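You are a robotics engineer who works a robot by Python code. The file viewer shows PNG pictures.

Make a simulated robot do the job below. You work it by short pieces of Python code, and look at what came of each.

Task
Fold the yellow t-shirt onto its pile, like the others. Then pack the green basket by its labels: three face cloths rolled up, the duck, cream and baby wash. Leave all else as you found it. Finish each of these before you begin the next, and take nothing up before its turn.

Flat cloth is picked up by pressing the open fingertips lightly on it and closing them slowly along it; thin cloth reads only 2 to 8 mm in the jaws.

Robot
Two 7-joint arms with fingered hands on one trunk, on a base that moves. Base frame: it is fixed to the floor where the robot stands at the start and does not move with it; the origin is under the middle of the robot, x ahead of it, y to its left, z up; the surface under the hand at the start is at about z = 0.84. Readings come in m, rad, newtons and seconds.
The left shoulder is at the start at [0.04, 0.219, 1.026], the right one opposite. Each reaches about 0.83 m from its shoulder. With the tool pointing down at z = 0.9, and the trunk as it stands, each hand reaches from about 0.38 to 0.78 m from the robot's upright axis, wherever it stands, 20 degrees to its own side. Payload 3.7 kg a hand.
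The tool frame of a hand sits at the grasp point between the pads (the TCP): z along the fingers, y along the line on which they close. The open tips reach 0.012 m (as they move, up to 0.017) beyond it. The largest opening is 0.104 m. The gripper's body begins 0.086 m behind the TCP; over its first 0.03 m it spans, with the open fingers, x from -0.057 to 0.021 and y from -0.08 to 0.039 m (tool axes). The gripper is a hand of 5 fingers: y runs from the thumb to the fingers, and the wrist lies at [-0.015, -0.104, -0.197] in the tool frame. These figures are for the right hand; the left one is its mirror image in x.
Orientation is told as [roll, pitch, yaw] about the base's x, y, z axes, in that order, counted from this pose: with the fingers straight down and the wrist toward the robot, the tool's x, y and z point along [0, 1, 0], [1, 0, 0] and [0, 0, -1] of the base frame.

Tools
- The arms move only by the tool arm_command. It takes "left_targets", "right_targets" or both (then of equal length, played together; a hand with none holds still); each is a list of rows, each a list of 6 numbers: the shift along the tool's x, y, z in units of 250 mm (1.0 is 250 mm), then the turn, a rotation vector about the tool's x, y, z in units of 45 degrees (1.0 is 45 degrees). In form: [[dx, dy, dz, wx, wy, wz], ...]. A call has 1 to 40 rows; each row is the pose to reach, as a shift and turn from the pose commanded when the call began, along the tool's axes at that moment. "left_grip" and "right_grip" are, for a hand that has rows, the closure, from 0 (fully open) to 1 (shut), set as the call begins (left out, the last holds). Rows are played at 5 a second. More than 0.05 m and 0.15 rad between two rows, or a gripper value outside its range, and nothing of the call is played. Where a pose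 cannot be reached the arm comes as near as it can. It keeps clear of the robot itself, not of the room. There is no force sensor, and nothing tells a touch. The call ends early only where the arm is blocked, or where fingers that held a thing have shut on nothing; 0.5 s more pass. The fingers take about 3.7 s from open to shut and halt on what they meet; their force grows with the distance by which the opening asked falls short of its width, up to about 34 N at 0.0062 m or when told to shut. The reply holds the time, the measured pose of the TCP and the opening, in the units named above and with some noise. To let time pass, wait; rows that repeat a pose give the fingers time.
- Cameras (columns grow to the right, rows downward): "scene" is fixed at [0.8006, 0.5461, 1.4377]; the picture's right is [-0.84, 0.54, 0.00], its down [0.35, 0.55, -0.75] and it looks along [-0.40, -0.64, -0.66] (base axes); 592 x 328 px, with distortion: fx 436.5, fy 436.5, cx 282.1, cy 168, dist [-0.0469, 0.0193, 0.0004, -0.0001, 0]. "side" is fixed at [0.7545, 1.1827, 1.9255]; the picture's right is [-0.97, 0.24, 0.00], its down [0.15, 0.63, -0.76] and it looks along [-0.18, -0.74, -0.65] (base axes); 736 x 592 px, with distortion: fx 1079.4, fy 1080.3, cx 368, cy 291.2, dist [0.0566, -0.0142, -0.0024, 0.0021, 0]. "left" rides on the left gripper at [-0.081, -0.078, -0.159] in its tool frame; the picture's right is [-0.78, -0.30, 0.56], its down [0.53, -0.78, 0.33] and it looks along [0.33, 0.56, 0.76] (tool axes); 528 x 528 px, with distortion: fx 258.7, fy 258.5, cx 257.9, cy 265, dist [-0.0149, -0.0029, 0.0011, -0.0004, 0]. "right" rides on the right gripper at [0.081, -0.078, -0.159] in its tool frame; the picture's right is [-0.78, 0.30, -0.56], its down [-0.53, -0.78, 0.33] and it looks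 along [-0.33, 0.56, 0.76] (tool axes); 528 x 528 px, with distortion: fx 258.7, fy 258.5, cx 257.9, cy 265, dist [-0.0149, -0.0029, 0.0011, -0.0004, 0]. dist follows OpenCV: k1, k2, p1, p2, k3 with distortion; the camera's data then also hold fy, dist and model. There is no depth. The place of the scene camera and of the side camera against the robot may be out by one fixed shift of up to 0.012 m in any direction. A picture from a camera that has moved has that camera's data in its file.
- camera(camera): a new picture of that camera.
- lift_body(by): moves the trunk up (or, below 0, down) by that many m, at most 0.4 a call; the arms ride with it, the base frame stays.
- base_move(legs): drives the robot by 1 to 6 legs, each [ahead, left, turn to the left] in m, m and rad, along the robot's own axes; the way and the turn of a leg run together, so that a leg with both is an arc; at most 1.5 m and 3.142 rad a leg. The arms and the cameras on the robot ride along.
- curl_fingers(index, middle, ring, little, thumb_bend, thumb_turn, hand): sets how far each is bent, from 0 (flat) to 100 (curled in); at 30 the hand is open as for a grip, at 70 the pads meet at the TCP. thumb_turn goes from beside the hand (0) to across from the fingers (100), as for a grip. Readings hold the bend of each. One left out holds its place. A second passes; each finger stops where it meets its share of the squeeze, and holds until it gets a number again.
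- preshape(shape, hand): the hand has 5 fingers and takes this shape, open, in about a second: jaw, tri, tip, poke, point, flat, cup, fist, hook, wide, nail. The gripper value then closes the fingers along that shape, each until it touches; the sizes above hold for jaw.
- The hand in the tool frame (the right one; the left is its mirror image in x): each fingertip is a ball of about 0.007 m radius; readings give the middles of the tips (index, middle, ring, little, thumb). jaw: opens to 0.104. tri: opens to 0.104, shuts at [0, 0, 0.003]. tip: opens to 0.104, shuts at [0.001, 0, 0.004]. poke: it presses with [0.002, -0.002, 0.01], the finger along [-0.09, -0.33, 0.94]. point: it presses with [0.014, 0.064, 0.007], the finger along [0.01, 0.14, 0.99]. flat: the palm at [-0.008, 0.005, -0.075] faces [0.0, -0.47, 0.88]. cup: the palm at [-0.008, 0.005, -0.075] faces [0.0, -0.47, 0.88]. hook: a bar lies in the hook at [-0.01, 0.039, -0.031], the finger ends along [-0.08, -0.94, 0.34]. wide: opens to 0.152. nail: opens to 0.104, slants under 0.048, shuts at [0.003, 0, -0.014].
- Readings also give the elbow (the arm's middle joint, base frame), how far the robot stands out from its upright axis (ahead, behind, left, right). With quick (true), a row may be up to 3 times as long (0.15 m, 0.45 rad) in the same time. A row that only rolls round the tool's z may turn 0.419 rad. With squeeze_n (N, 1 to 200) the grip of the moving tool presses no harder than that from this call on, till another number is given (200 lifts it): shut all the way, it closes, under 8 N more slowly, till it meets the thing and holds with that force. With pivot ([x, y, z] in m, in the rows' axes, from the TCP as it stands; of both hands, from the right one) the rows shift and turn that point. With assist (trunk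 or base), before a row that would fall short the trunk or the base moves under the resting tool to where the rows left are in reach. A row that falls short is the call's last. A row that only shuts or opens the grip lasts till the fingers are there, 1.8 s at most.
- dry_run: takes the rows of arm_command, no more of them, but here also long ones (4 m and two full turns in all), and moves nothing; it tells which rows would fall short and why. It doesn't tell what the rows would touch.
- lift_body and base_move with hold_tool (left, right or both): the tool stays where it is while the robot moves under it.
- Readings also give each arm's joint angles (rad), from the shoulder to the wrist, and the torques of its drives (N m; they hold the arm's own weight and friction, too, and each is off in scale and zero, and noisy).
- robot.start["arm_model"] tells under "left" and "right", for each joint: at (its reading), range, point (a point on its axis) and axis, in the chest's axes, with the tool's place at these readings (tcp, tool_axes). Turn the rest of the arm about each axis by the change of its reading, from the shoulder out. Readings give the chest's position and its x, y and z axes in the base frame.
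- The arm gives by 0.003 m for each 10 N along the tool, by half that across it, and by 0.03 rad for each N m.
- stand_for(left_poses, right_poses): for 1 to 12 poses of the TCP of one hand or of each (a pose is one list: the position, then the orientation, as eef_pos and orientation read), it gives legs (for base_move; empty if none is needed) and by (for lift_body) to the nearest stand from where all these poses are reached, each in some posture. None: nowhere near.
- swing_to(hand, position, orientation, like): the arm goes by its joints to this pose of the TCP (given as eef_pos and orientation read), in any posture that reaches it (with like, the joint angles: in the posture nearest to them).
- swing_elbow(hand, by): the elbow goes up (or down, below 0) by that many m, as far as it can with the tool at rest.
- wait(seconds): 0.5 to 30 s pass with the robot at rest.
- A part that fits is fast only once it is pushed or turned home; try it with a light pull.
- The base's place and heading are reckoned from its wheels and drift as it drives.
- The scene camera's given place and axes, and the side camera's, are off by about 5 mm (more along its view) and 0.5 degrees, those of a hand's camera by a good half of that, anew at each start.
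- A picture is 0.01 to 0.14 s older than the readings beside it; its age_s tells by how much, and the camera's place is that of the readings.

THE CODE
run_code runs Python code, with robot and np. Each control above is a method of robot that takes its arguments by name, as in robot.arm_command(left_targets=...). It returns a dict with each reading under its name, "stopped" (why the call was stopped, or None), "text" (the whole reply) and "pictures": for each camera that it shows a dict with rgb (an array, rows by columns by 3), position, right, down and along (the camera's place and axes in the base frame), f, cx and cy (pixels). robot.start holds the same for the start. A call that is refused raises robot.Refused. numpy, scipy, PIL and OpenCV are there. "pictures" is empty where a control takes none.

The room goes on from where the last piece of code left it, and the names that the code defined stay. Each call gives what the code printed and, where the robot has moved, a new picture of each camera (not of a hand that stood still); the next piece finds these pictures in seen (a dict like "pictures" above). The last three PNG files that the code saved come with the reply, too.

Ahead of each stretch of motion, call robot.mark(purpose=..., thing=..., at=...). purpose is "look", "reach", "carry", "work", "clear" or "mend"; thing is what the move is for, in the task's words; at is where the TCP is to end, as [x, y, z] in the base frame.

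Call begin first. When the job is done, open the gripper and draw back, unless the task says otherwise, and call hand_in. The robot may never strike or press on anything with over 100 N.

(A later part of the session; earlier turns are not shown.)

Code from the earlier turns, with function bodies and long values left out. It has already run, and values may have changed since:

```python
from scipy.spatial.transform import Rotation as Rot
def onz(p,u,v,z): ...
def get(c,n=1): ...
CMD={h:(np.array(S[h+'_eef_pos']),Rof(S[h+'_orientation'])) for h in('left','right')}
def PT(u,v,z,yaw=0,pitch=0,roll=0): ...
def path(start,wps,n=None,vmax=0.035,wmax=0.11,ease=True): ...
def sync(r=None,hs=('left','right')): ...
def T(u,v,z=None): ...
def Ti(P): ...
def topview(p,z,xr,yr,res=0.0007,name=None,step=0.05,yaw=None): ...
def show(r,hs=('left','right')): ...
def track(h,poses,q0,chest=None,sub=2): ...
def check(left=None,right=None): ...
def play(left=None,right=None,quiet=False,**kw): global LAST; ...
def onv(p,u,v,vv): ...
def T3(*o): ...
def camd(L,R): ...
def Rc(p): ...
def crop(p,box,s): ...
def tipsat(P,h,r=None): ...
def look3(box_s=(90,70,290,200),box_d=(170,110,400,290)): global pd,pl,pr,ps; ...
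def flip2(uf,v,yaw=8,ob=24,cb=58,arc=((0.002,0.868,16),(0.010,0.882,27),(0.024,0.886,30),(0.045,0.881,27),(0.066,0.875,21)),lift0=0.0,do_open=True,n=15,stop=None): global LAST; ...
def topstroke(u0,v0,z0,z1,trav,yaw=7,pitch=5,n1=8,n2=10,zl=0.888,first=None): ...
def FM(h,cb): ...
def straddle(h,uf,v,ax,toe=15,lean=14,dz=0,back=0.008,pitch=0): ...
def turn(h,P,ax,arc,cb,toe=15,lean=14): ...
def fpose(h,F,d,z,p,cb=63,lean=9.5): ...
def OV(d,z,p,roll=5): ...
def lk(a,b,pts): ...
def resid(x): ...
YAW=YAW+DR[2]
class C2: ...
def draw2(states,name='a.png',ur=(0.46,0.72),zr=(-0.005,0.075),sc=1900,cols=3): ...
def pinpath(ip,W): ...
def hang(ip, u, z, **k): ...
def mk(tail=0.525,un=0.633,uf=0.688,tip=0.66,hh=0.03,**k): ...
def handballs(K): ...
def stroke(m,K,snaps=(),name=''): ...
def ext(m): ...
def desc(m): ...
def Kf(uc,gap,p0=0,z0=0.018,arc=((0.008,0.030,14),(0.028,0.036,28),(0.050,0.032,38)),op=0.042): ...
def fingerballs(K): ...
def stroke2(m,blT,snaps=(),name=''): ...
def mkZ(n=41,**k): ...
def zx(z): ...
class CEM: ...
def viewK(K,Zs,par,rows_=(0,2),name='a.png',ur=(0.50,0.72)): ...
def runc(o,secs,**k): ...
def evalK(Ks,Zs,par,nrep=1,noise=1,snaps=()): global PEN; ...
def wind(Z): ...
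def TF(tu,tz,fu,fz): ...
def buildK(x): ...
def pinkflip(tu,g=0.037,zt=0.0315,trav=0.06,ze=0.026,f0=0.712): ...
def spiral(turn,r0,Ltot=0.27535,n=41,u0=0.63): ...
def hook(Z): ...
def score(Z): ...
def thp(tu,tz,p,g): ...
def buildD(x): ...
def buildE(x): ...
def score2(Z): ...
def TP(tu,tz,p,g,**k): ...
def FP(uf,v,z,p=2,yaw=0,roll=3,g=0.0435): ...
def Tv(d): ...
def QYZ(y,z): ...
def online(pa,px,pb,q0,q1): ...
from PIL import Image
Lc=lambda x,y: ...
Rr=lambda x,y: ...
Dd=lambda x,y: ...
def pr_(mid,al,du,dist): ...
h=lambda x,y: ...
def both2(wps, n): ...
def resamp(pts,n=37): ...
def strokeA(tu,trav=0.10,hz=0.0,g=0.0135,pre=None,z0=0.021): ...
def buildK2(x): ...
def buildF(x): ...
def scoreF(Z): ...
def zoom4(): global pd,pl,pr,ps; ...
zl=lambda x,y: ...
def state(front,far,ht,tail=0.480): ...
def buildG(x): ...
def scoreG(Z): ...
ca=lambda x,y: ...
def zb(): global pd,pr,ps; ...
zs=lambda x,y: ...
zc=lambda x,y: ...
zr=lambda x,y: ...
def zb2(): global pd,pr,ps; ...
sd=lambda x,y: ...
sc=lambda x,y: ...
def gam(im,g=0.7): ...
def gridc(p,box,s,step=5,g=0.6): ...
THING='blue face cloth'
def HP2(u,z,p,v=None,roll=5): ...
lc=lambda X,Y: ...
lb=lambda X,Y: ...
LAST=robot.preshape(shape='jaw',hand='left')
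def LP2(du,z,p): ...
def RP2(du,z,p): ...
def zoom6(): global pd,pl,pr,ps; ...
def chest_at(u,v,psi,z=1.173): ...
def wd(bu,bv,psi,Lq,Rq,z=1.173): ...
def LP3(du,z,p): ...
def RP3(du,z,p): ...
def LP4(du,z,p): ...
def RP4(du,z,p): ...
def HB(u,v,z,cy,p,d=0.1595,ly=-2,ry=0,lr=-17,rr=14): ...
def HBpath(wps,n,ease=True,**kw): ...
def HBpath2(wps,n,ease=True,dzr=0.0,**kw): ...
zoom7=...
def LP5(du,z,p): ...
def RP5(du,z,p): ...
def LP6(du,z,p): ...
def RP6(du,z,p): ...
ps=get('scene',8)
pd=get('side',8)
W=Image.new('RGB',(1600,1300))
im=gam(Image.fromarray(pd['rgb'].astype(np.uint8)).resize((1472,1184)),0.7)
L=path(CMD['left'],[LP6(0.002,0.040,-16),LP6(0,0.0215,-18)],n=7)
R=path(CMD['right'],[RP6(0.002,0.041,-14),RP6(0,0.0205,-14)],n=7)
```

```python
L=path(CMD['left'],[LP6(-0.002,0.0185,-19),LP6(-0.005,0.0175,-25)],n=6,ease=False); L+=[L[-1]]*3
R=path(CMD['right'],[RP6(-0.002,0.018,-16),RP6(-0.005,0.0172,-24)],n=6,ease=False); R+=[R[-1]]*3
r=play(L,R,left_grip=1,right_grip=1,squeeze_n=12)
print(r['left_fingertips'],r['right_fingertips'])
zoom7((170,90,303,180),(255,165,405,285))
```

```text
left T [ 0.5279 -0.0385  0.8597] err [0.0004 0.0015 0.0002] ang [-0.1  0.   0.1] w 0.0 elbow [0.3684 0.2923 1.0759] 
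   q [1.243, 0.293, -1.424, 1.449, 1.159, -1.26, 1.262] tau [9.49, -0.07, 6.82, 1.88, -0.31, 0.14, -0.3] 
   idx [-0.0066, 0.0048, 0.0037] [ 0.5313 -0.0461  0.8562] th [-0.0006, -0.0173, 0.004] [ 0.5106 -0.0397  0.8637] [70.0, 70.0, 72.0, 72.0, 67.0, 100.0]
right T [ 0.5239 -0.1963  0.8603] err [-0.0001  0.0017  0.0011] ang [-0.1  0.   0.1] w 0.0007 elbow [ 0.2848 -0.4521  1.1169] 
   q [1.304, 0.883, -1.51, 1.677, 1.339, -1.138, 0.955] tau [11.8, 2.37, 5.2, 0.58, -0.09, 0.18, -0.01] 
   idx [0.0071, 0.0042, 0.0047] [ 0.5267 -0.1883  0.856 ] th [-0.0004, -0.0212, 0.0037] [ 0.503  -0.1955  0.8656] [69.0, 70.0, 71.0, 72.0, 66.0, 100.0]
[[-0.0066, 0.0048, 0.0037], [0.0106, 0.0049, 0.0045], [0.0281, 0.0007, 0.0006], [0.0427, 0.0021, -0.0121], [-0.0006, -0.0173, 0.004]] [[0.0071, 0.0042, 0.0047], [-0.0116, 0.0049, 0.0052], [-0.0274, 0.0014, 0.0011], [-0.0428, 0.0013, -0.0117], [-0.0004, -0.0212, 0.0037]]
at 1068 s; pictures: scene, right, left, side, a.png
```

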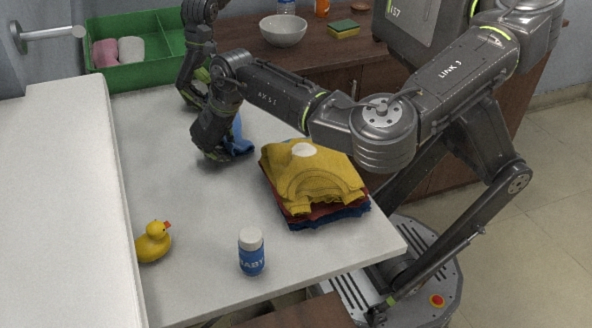

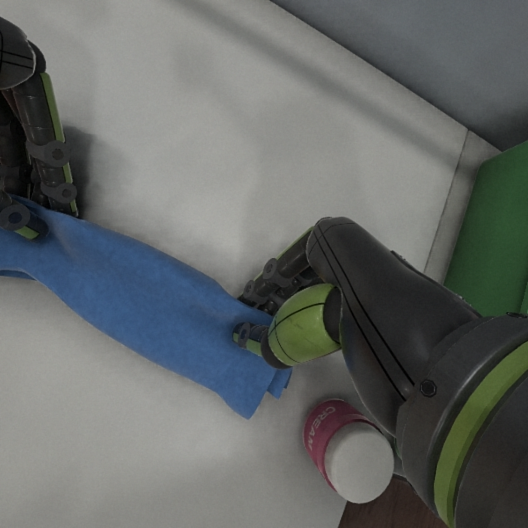

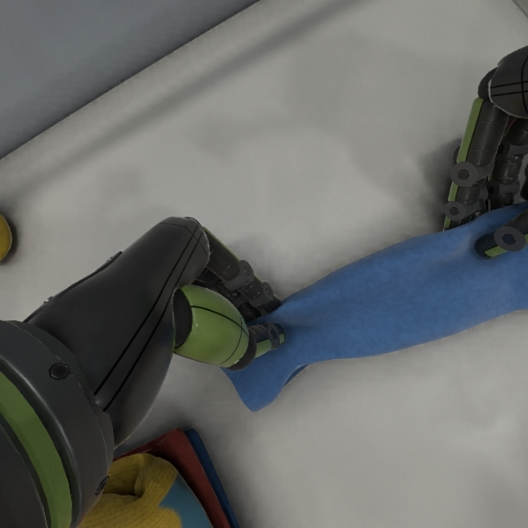

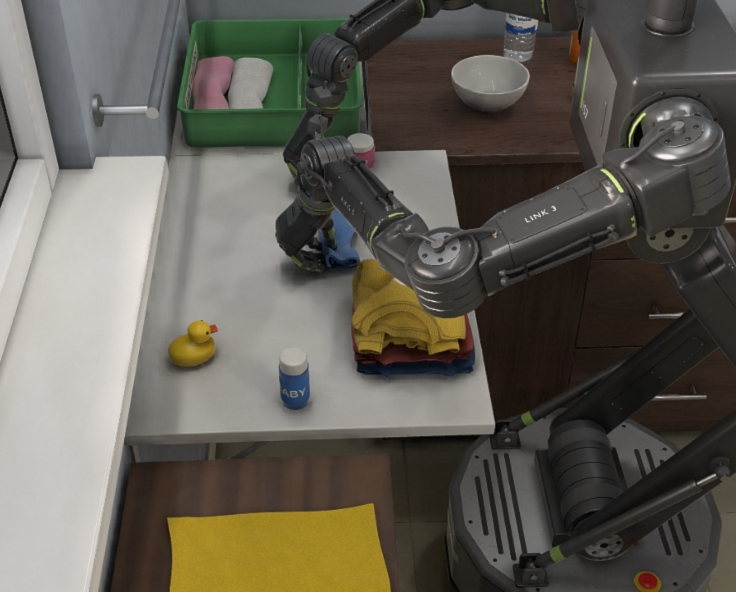

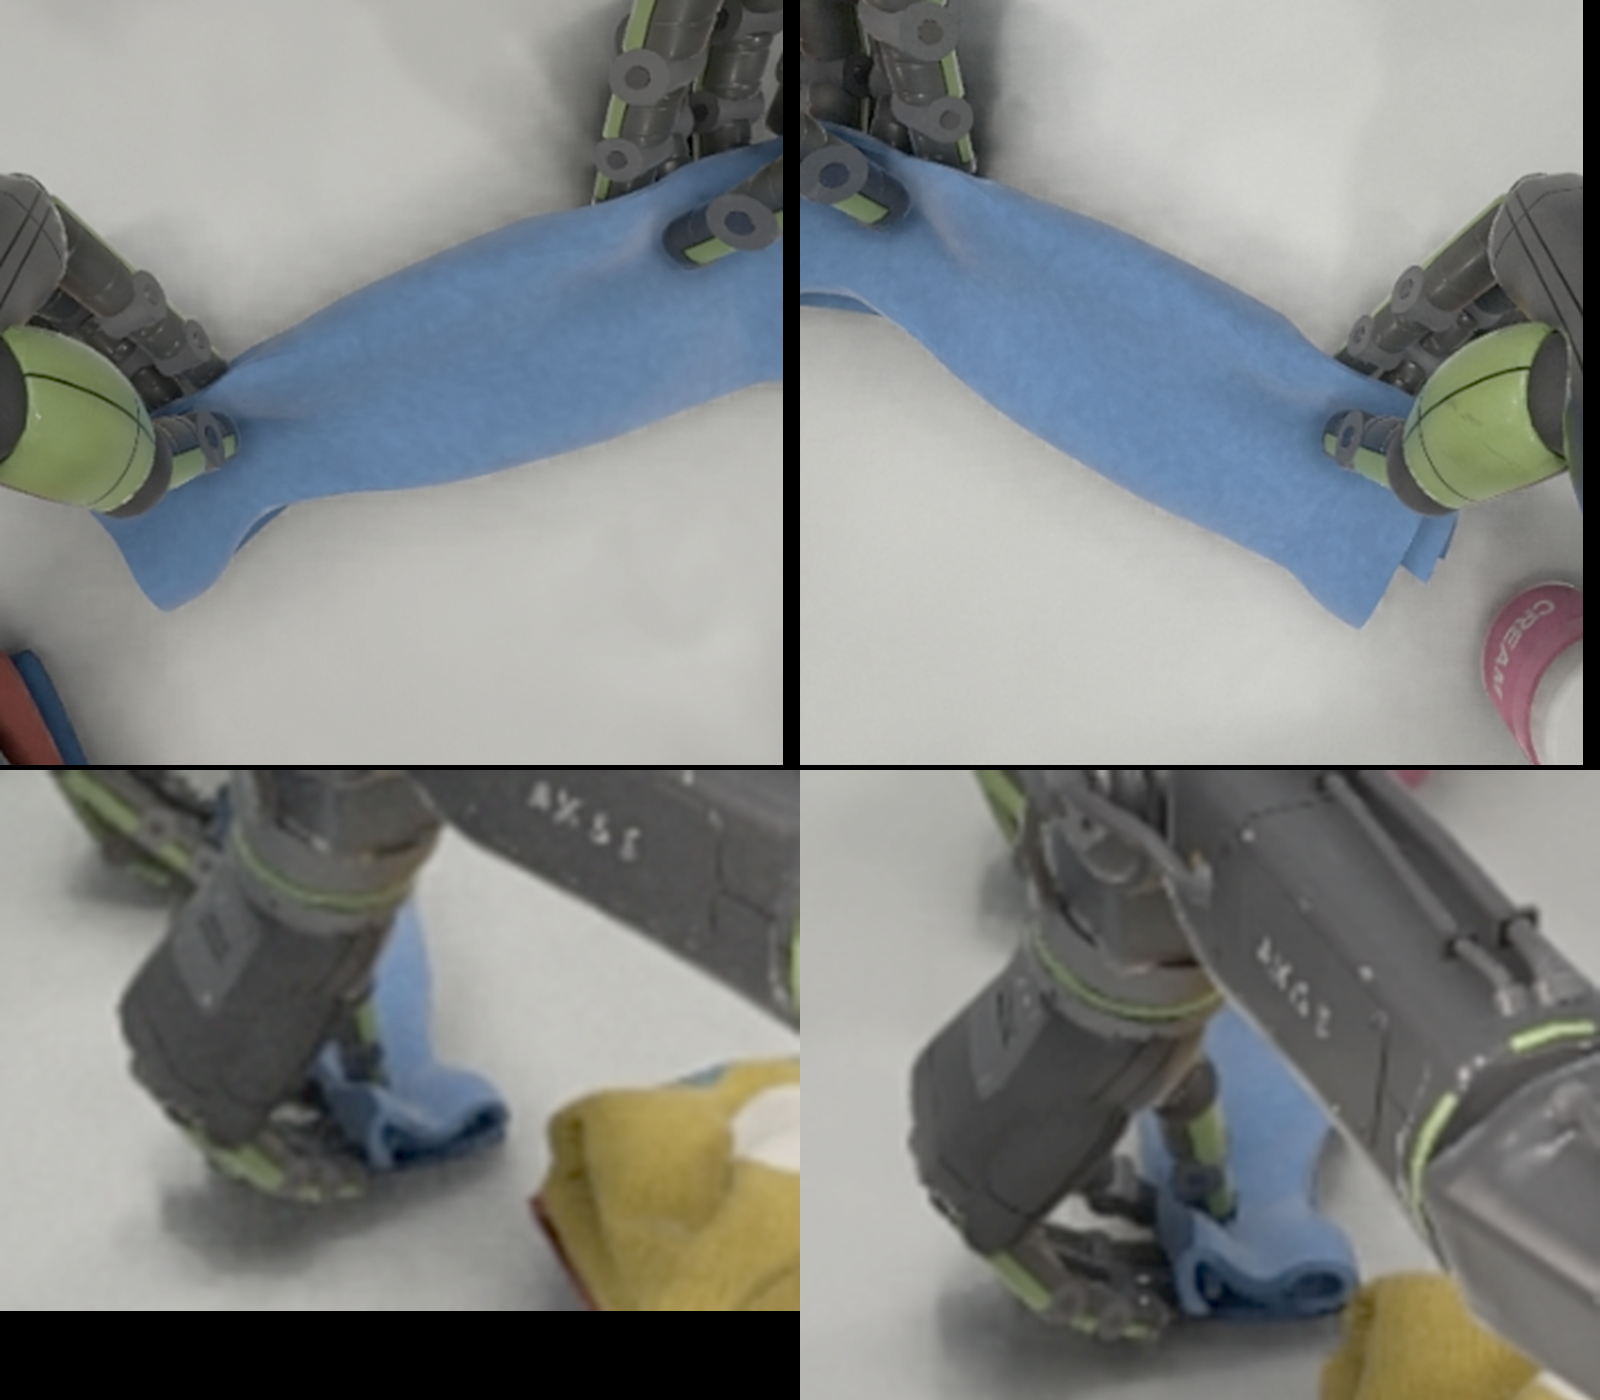

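```python
robot.mark(purpose='carry',thing=THING,at=[float(x) for x in T(0.63,-0.612,0.89)])
L=path(CMD['left'],[LP6(-0.006,0.045,-20),LP6(-0.004,0.095,-12)],n=8); R=path(CMD['right'],[RP6(-0.006,0.045,-20),RP6(-0.002,0.095,-12)],n=8)
r=play(L,R,squeeze_n=12)
zoom7((170,70,303,160),(255,140,405,260))
```

```text
left T [ 0.5286 -0.0381  0.9377] err [0.0001 0.0019 0.0007] ang [ 0.1 -0.   0.1] w 0.0 elbow [0.3712 0.3134 1.113 ] 
   q [1.36, 0.365, -1.41, 1.707, 1.019, -1.318, 1.435] tau [9.66, 0.54, 8.14, 1.3, -0.42, 0.4, -0.34] 
   idx [-0.0079, 0.0053, 0.0052] [ 0.5329 -0.0473  0.934 ] th [-0.0014, -0.0151, 0.0041] [ 0.513  -0.0401  0.9374] [68.0, 70.0, 72.0, 72.0, 66.0, 100.0]
right T [ 0.5271 -0.1962  0.9379] err [0.0001 0.0018 0.0009] ang [-0.  -0.1 -0.1] w 0.0 elbow [ 0.264  -0.4746  1.147 ] 
   q [1.419, 0.995, -1.471, 1.904, 1.229, -1.147, 1.086] tau [11.93, 1.07, 6.24, -0.05, -0.2, 0.54, 0.05] 
   idx [0.0082, 0.0038, 0.0049] [ 0.5304 -0.1871  0.9344] th [0.0005, -0.0175, 0.0034] [ 0.5094 -0.1945  0.9384] [69.0, 70.0, 71.0, 72.0, 64.0, 100.0]
at 1070 s; pictures: scene, right, left, side, a.png
```

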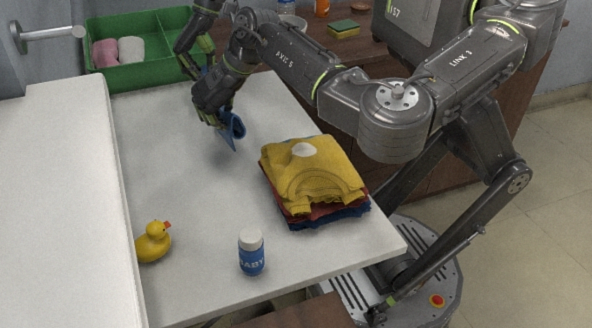

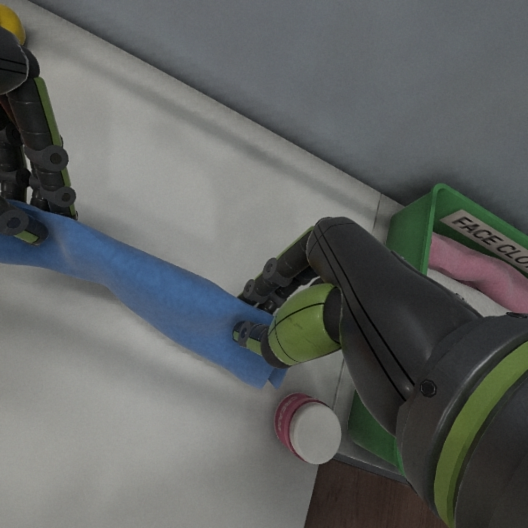

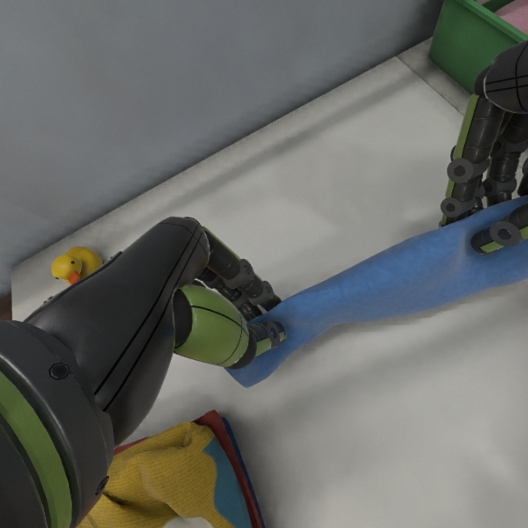

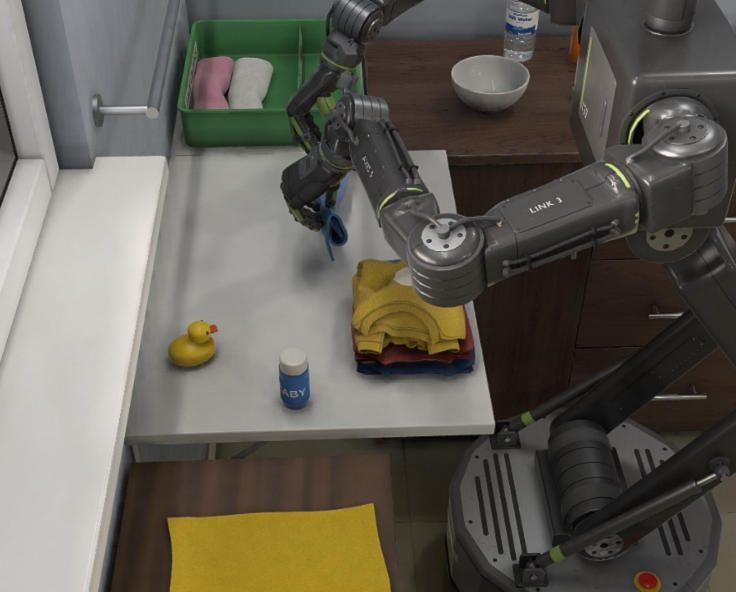

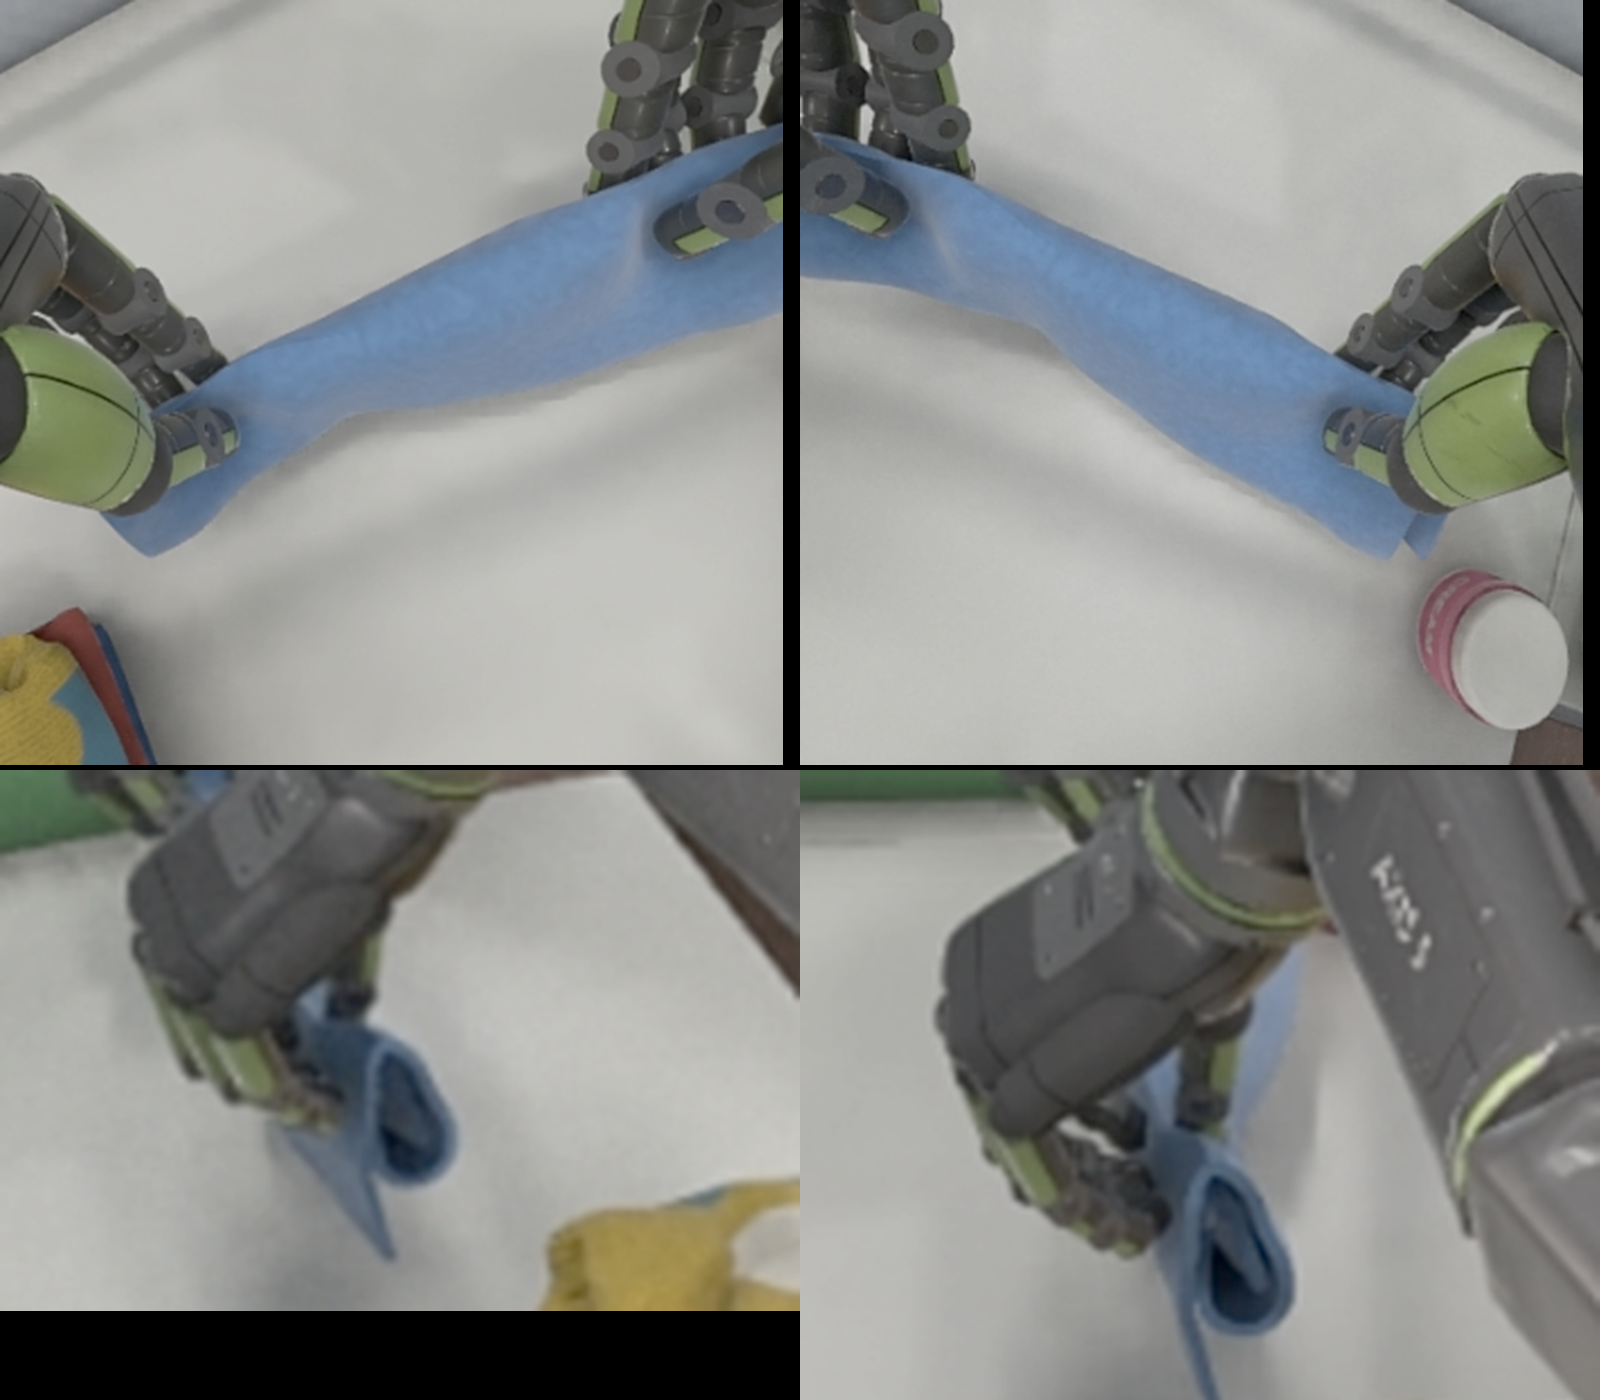

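```python
b0=np.array(LAST['robot x, y, heading']); B0=Ti(np.array([b0[0],b0[1],0]))[:2]; h0=np.degrees(b0[2]-YAW); print(B0,h0)
ST=(0.20,-0.045,-23.0)
def rel_pose(u,v,z,yaw,pitch,roll):
    d=Rot.from_euler('z',h0-ST[2],degrees=True).apply([u-ST[0],v-ST[1],0])
    return PT(B0[0]+d[0],B0[1]+d[1],z,yaw+h0-ST[2],pitch,roll)
def after(P,f=1.0):
    th=np.radians(ST[2]-h0); D=np.array(ST[:2])-B0
    w=Rot.from_euler('z',-th/2).apply([*D,0])/np.sinc(th/2/np.pi)
    Df=Rot.from_euler('z',f*th/2).apply(w*f*np.sinc(f*th/2/np.pi))
    return (Rot.from_euler('z',f*th).apply([P[0]-B0[0],P[1]-B0[1],0])+[B0[0]+Df[0],B0[1]+Df[1],P[2]]).round(3)
Lh=rel_pose(0.595,-0.457,1.015,-6,-8,-17); Rh=rel_pose(0.595,-0.615,1.015,-3,-8,14)
print(Ti(Lh[0]),Ti(Rh[0]))
L=path(CMD['left'],[PT(0.532,-0.07,0.995,2,-10,-17),Lh],n=13); R=path(CMD['right'],[PT(0.543,-0.2275,0.995,3,-10,14),Rh],n=13)
print(camd(L,R),np.round([np.linalg.norm(a[0]-b[0]) for a,b in zip(L,R)],3))
ok=check(L,R)
for h,P in [('left',L),('right',R)]:
    o=track(h,P,LAST[h+'_joint angles']); E=Ti(o[-1][1][3]); Wr=Ti(o[-1][1][5])
    print(h,[after(E,f) for f in (0,0.5,1)],after(Wr))
th=np.radians(ST[2]-h0); w=Rot.from_euler('z',-th/2-np.radians(h0)).apply([*(np.array(ST[:2])-B0),0])/np.sinc(th/2/np.pi); LEG=[float(w[0]),float(w[1]),float(th)]; print(LEG)
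```

```text
[ 0.0339 -0.0033] 0.23631354022793494
[ 0.5594 -0.226   1.015 ] [ 0.6217 -0.3712  1.015 ]
[0.09 0.09 0.09 0.09 0.09 0.09 0.09 0.09 0.09 0.09 0.09 0.09 0.09] [0.158 0.158 0.158 0.158 0.158 0.158 0.158 0.157 0.157 0.157 0.157 0.158
 0.158]
left elbow lowest [0.3757 0.306  1.1203] last [0.3697 0.0951 1.1744] v range 0.0951 0.306 wrist last [ 0.4638 -0.1803  1.2119] maxerr 0.0000 q [ 1.56 -0.33 -1.4   0.99  0.95 -1.47  1.72]
right elbow lowest [ 0.2637 -0.4786  1.1505] last [ 0.2814 -0.4656  1.1674] v range -0.4874 -0.4656 wrist last [ 0.5707 -0.4564  1.2155] maxerr 0.0000 q [ 1.52  0.93 -1.31  1.05  1.76 -1.3  -0.17]
every row is in reach
left [array([0.37 , 0.095, 1.174]), array([0.468, 0.013, 1.174]), array([ 0.547, -0.087,  1.174])] [ 0.525 -0.377  1.212]
right [array([ 0.281, -0.466,  1.167]), array([ 0.268, -0.518,  1.167]), array([ 0.245, -0.567,  1.167])] [ 0.514 -0.673  1.216]
[0.17224072857676492, -0.008156413910728098, -0.40555017730271736]
at 1070 s; pictures: scene, side
```

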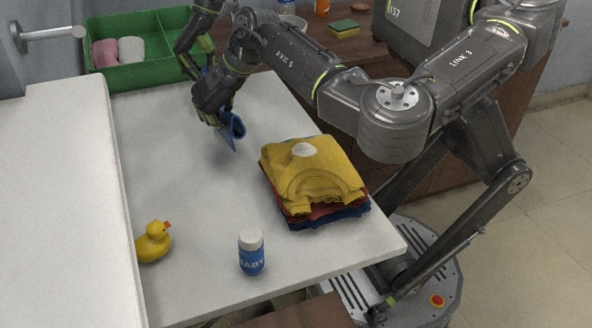

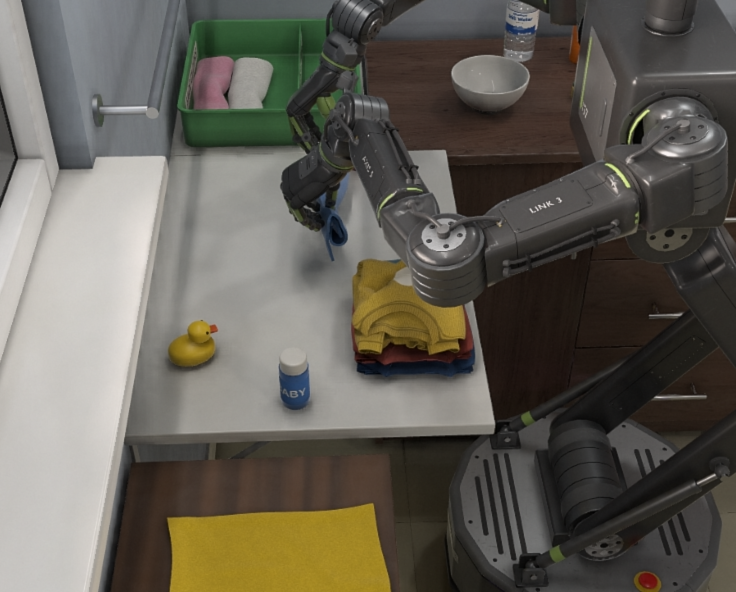

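```python
r=play(L,R,squeeze_n=12)
if not r['stopped']:
    r=robot.base_move(legs=[[round(x,4) for x in LEG]]); LAST=r; sync(); print(r['stopped']); show(r,['left','right'])
    b1=np.array(r['robot x, y, heading']); print(Ti(np.array([b1[0],b1[1],0])),np.degrees(b1[2]-YAW))
    look3((70,0,270,130),(160,0,390,180))
```

```text
left T [ 0.5597 -0.2247  1.0151] err [0.0003 0.0013 0.0001] ang [-0.1  0.   0. ] w 0.0 elbow [0.3699 0.1031 1.1939] 
   q [1.632, -0.311, -1.508, 1.014, 1.063, -1.417, 1.768] tau [9.93, 1.43, 6.13, 0.44, -0.92, 0.28, -0.23] 
   idx [-0.0079, 0.0053, 0.0052] [ 0.567  -0.2319  1.0117] th [-0.0009, -0.0147, 0.0043] [ 0.5459 -0.2312  1.0133] [68.0, 70.0, 72.0, 72.0, 66.0, 100.0]
right T [ 0.6215 -0.3698  1.0162] err [-0.0003  0.0015  0.0012] ang [ 0.  -0.2 -0.2] w 0.0 elbow [ 0.2774 -0.4656  1.168 ] 
   q [1.513, 0.944, -1.293, 1.075, 1.747, -1.299, -0.154] tau [13.75, 0.38, 5.47, 0.44, 0.51, 0.56, -0.02] 
   idx [0.0082, 0.0038, 0.0049] [ 0.6215 -0.36    1.0129] th [0.0023, -0.0163, 0.0039] [ 0.6048 -0.3725  1.0152] [69.0, 70.0, 71.0, 72.0, 65.0, 100.0]
None
left T [ 0.5985 -0.4529  1.014 ] err [0. 0. 0.] ang [0. 0. 0.] w 0.0 elbow [ 0.5505 -0.0774  1.1931] 
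   q [1.63, -0.311, -1.508, 1.016, 1.061, -1.417, 1.77] tau [10.21, 1.59, 6.33, 0.33, -0.85, 0.16, -0.25] 
   idx [-0.0079, 0.0053, 0.0052] [ 0.6024 -0.4624  1.0106] th [-0.0012, -0.0142, 0.0042] [ 0.5837 -0.4539  1.0124] [68.0, 70.0, 72.0, 72.0, 66.0, 100.0]
right T [ 0.5993 -0.6104  1.0154] err [0. 0. 0.] ang [0. 0. 0.] w 0.0 elbow [ 0.245  -0.5649  1.1681] 
   q [1.513, 0.944, -1.293, 1.075, 1.745, -1.299, -0.154] tau [14.47, 1.28, 5.39, 0.63, 0.38, 0.72, 0.13] 
   idx [0.0082, 0.0038, 0.0049] [ 0.6031 -0.6015  1.0121] th [0.001, -0.0161, 0.0044] [ 0.5829 -0.6076  1.0136] [69.0, 70.0, 71.0, 72.0, 65.0, 100.0]
[ 0.2007 -0.0466  0.    ] -23.02577294208349
at 1076 s; pictures: scene, right, left, side, h.png, s.png
```

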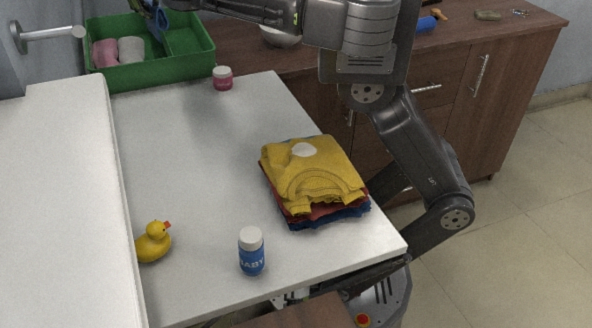

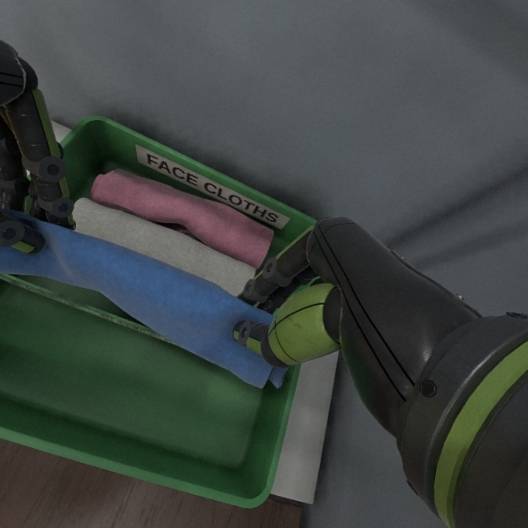

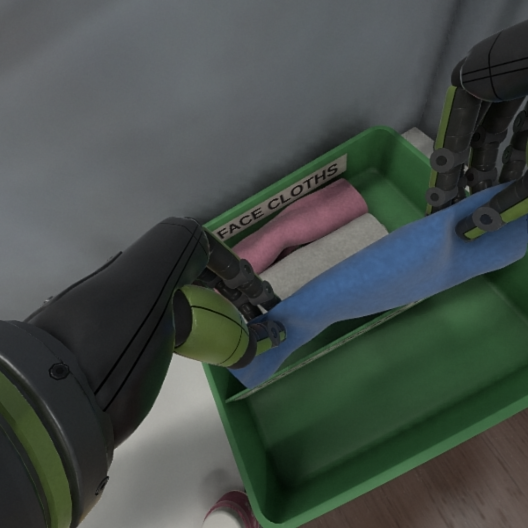

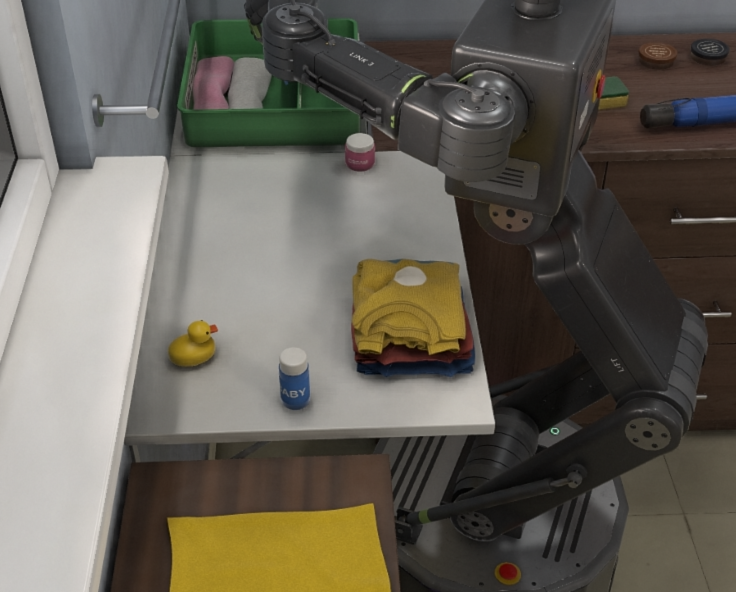

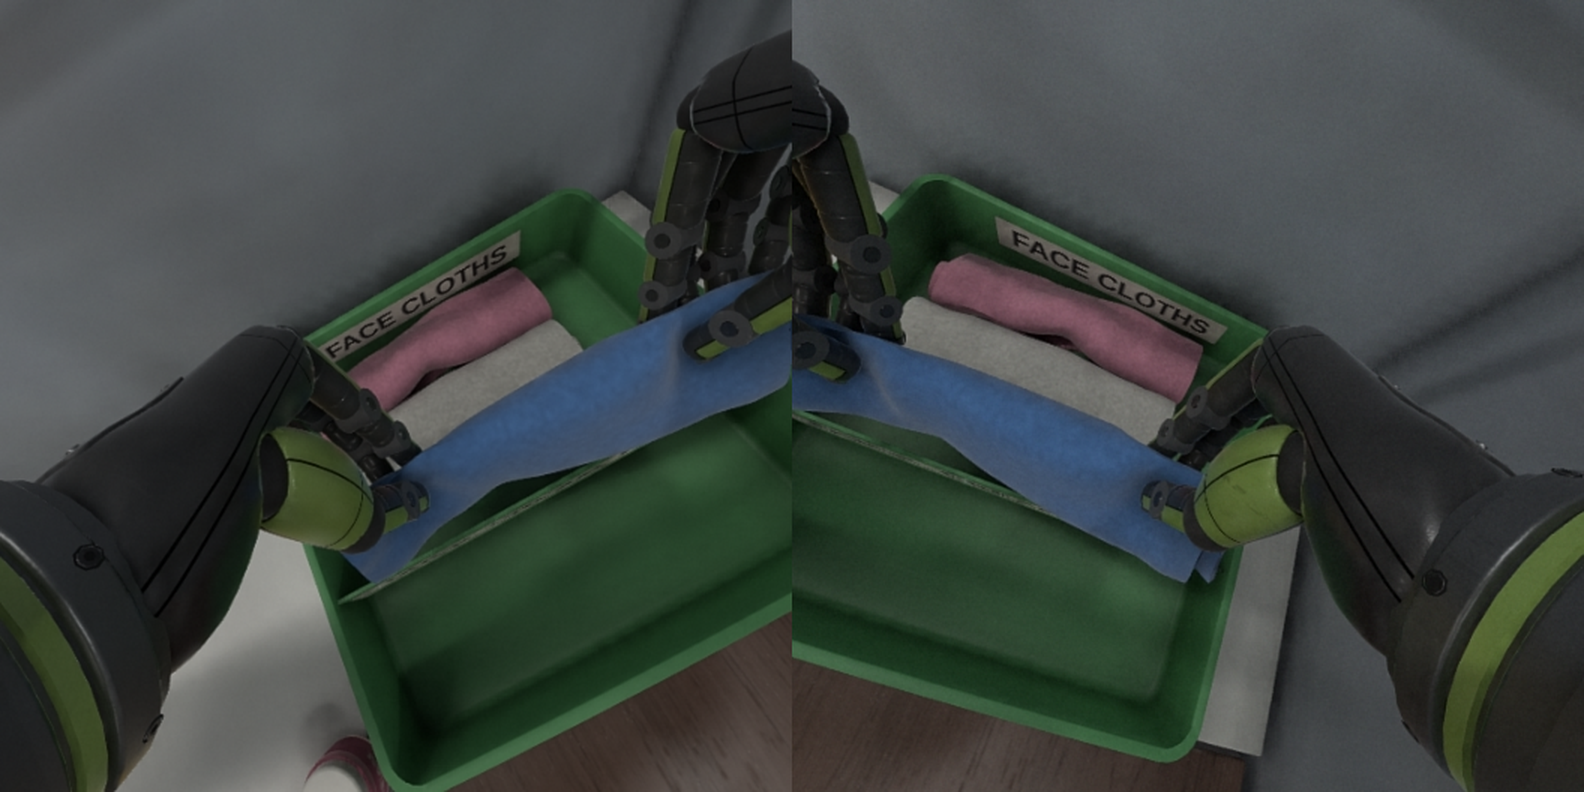

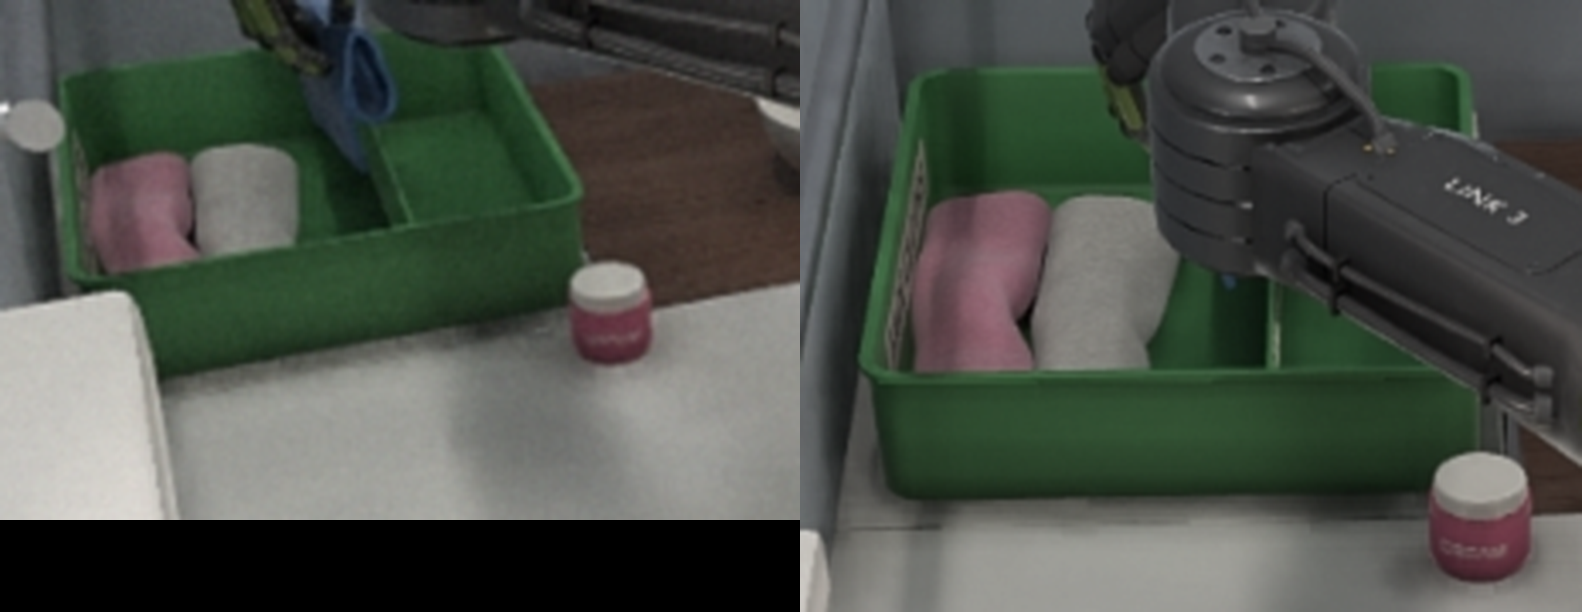

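```python
pl=get('left',4); pr=get('right',4); ps=get('scene',4); pd=get('side',4)
ims=[topview(p,z,(0.42,0.80),(-0.74,-0.33),res=0.00052) for z in (0.91,0.865) for p in (pl,pr)]
w,h_=ims[0].size
W=Image.new('RGB',(w*2,h_*2))
for i,im in enumerate(ims): W.paste(im,((i%2)*w,(i//2)*h_))
gam(W,0.55).save('t.png')
print('tail tip',T3((ps,160.5,43),(pd,286,84.5)))
```

```text
tail tip (array([ 0.5896, -0.436 ,  0.9246]), [0.0001, 0.0001])
at 1076 s; pictures: t.png
```

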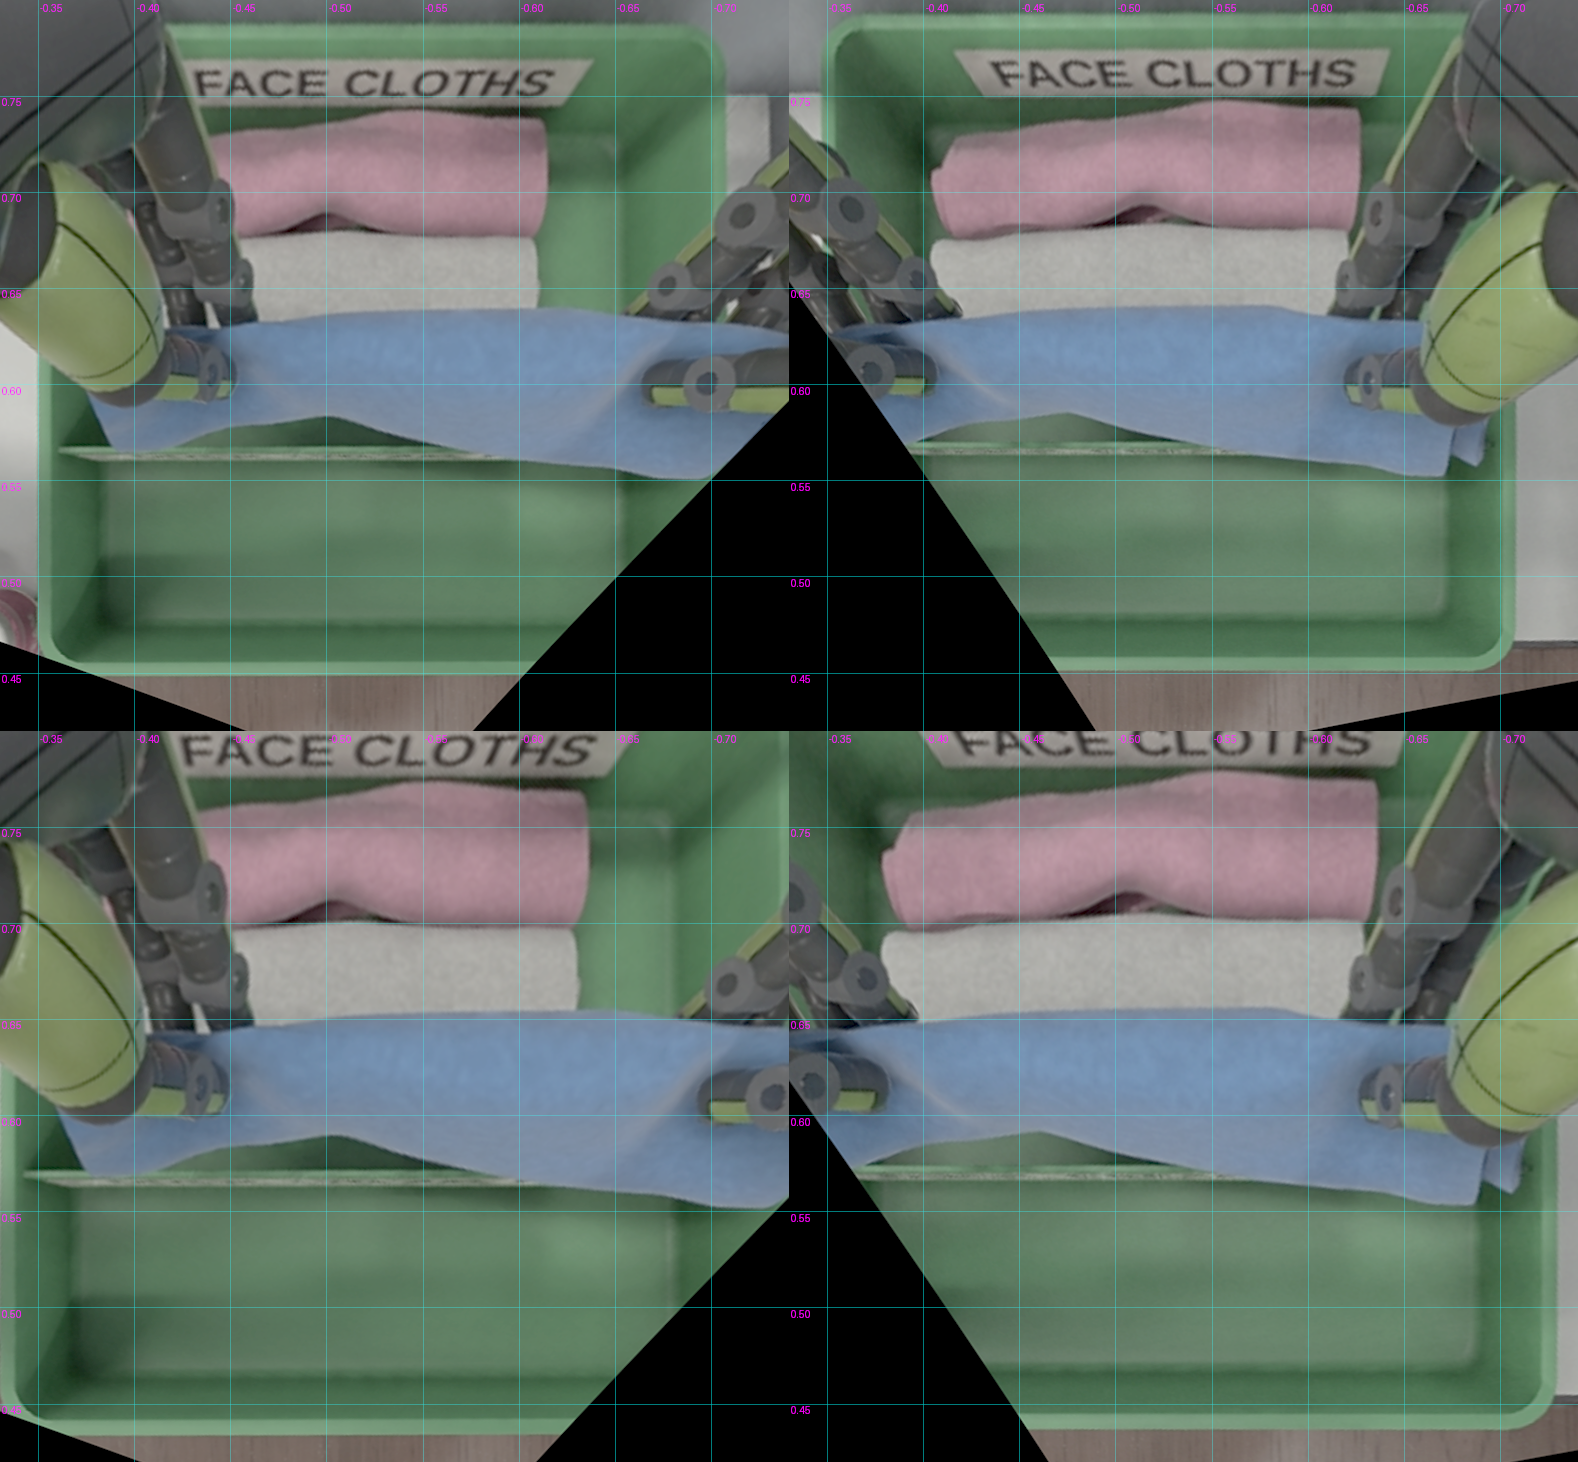

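```python
def LB(u,z,p,v=-0.456): return PT(u,v,z,-6,p,-17)
def RB(u,z,p,v=-0.6135): return PT(u,v,z,-3,p,14)
L=path(CMD['left'],[LB(0.607,0.975,-7),LB(0.609,0.934,-7)],n=8); R=path(CMD['right'],[RB(0.616,0.975,-6),RB(0.620,0.936,-6)],n=8)
L2=path(L[-1],[LB(0.621,0.914,-10),LB(0.629,0.895,-13)],n=8); R2=path(R[-1],[RB(0.629,0.916,-9),RB(0.638,0.897,-12)],n=8)
print(camd(L+L2,R+R2))
if check(L+L2,R+R2):
    r=play(L,R,squeeze_n=12)
    zoom7((95,10,215,91),(185,20,345,148))
```

```text
[0.09 0.09 0.09 0.09 0.09 0.09 0.09 0.09 0.09 0.09 0.09 0.09 0.09 0.09
 0.09 0.09]
left elbow lowest [ 0.5403 -0.0884  1.1274] last [ 0.5403 -0.0884  1.1274] v range -0.0884 -0.082 wrist last [ 0.5765 -0.3781  1.0979] maxerr 0.0000 q [ 1.41 -0.34 -1.6   0.77  1.03 -1.18  1.64]
right elbow lowest [ 0.3123 -0.5369  1.1235] last [ 0.3123 -0.5369  1.1235] v range -0.5686 -0.5369 wrist last [ 0.5717 -0.6724  1.1024] maxerr 0.0001 q [ 1.36  0.7  -1.33  0.69  1.75 -1.18 -0.34]
every row is in reach
left T [ 0.609  -0.4555  0.9334] err [-0.      0.0005 -0.0006] ang [ 0.   0.3 -0.1] w 0.0 elbow [ 0.5485 -0.078   1.147 ] 
   q [1.478, -0.318, -1.595, 0.97, 0.944, -1.297, 1.789] tau [10.43, -1.58, 6.09, 0.98, -0.84, 0.14, -0.26] 
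   idx [-0.0079, 0.0053, 0.0052] [ 0.6129 -0.4651  0.9301] th [-0.0012, -0.0142, 0.0042] [ 0.5942 -0.4564  0.9316] [68.0, 70.0, 72.0, 72.0, 66.0, 100.0]
right T [ 0.6198 -0.6133  0.9361] err [-0.0002  0.0002  0.0001] ang [-0.   0.   0.2] w 0.0 elbow [ 0.2581 -0.5582  1.132 ] 
   q [1.347, 0.888, -1.267, 0.993, 1.744, -1.129, -0.25] tau [15.17, 3.17, 5.14, 0.85, 0.43, 0.69, 0.08] 
   idx [0.0082, 0.0038, 0.0049] [ 0.6237 -0.6044  0.9329] th [0.0013, -0.0163, 0.0036] [ 0.6033 -0.6104  0.9346] [69.0, 70.0, 71.0, 72.0, 65.0, 100.0]
at 1079 s; pictures: scene, right, left, side, a.png
```

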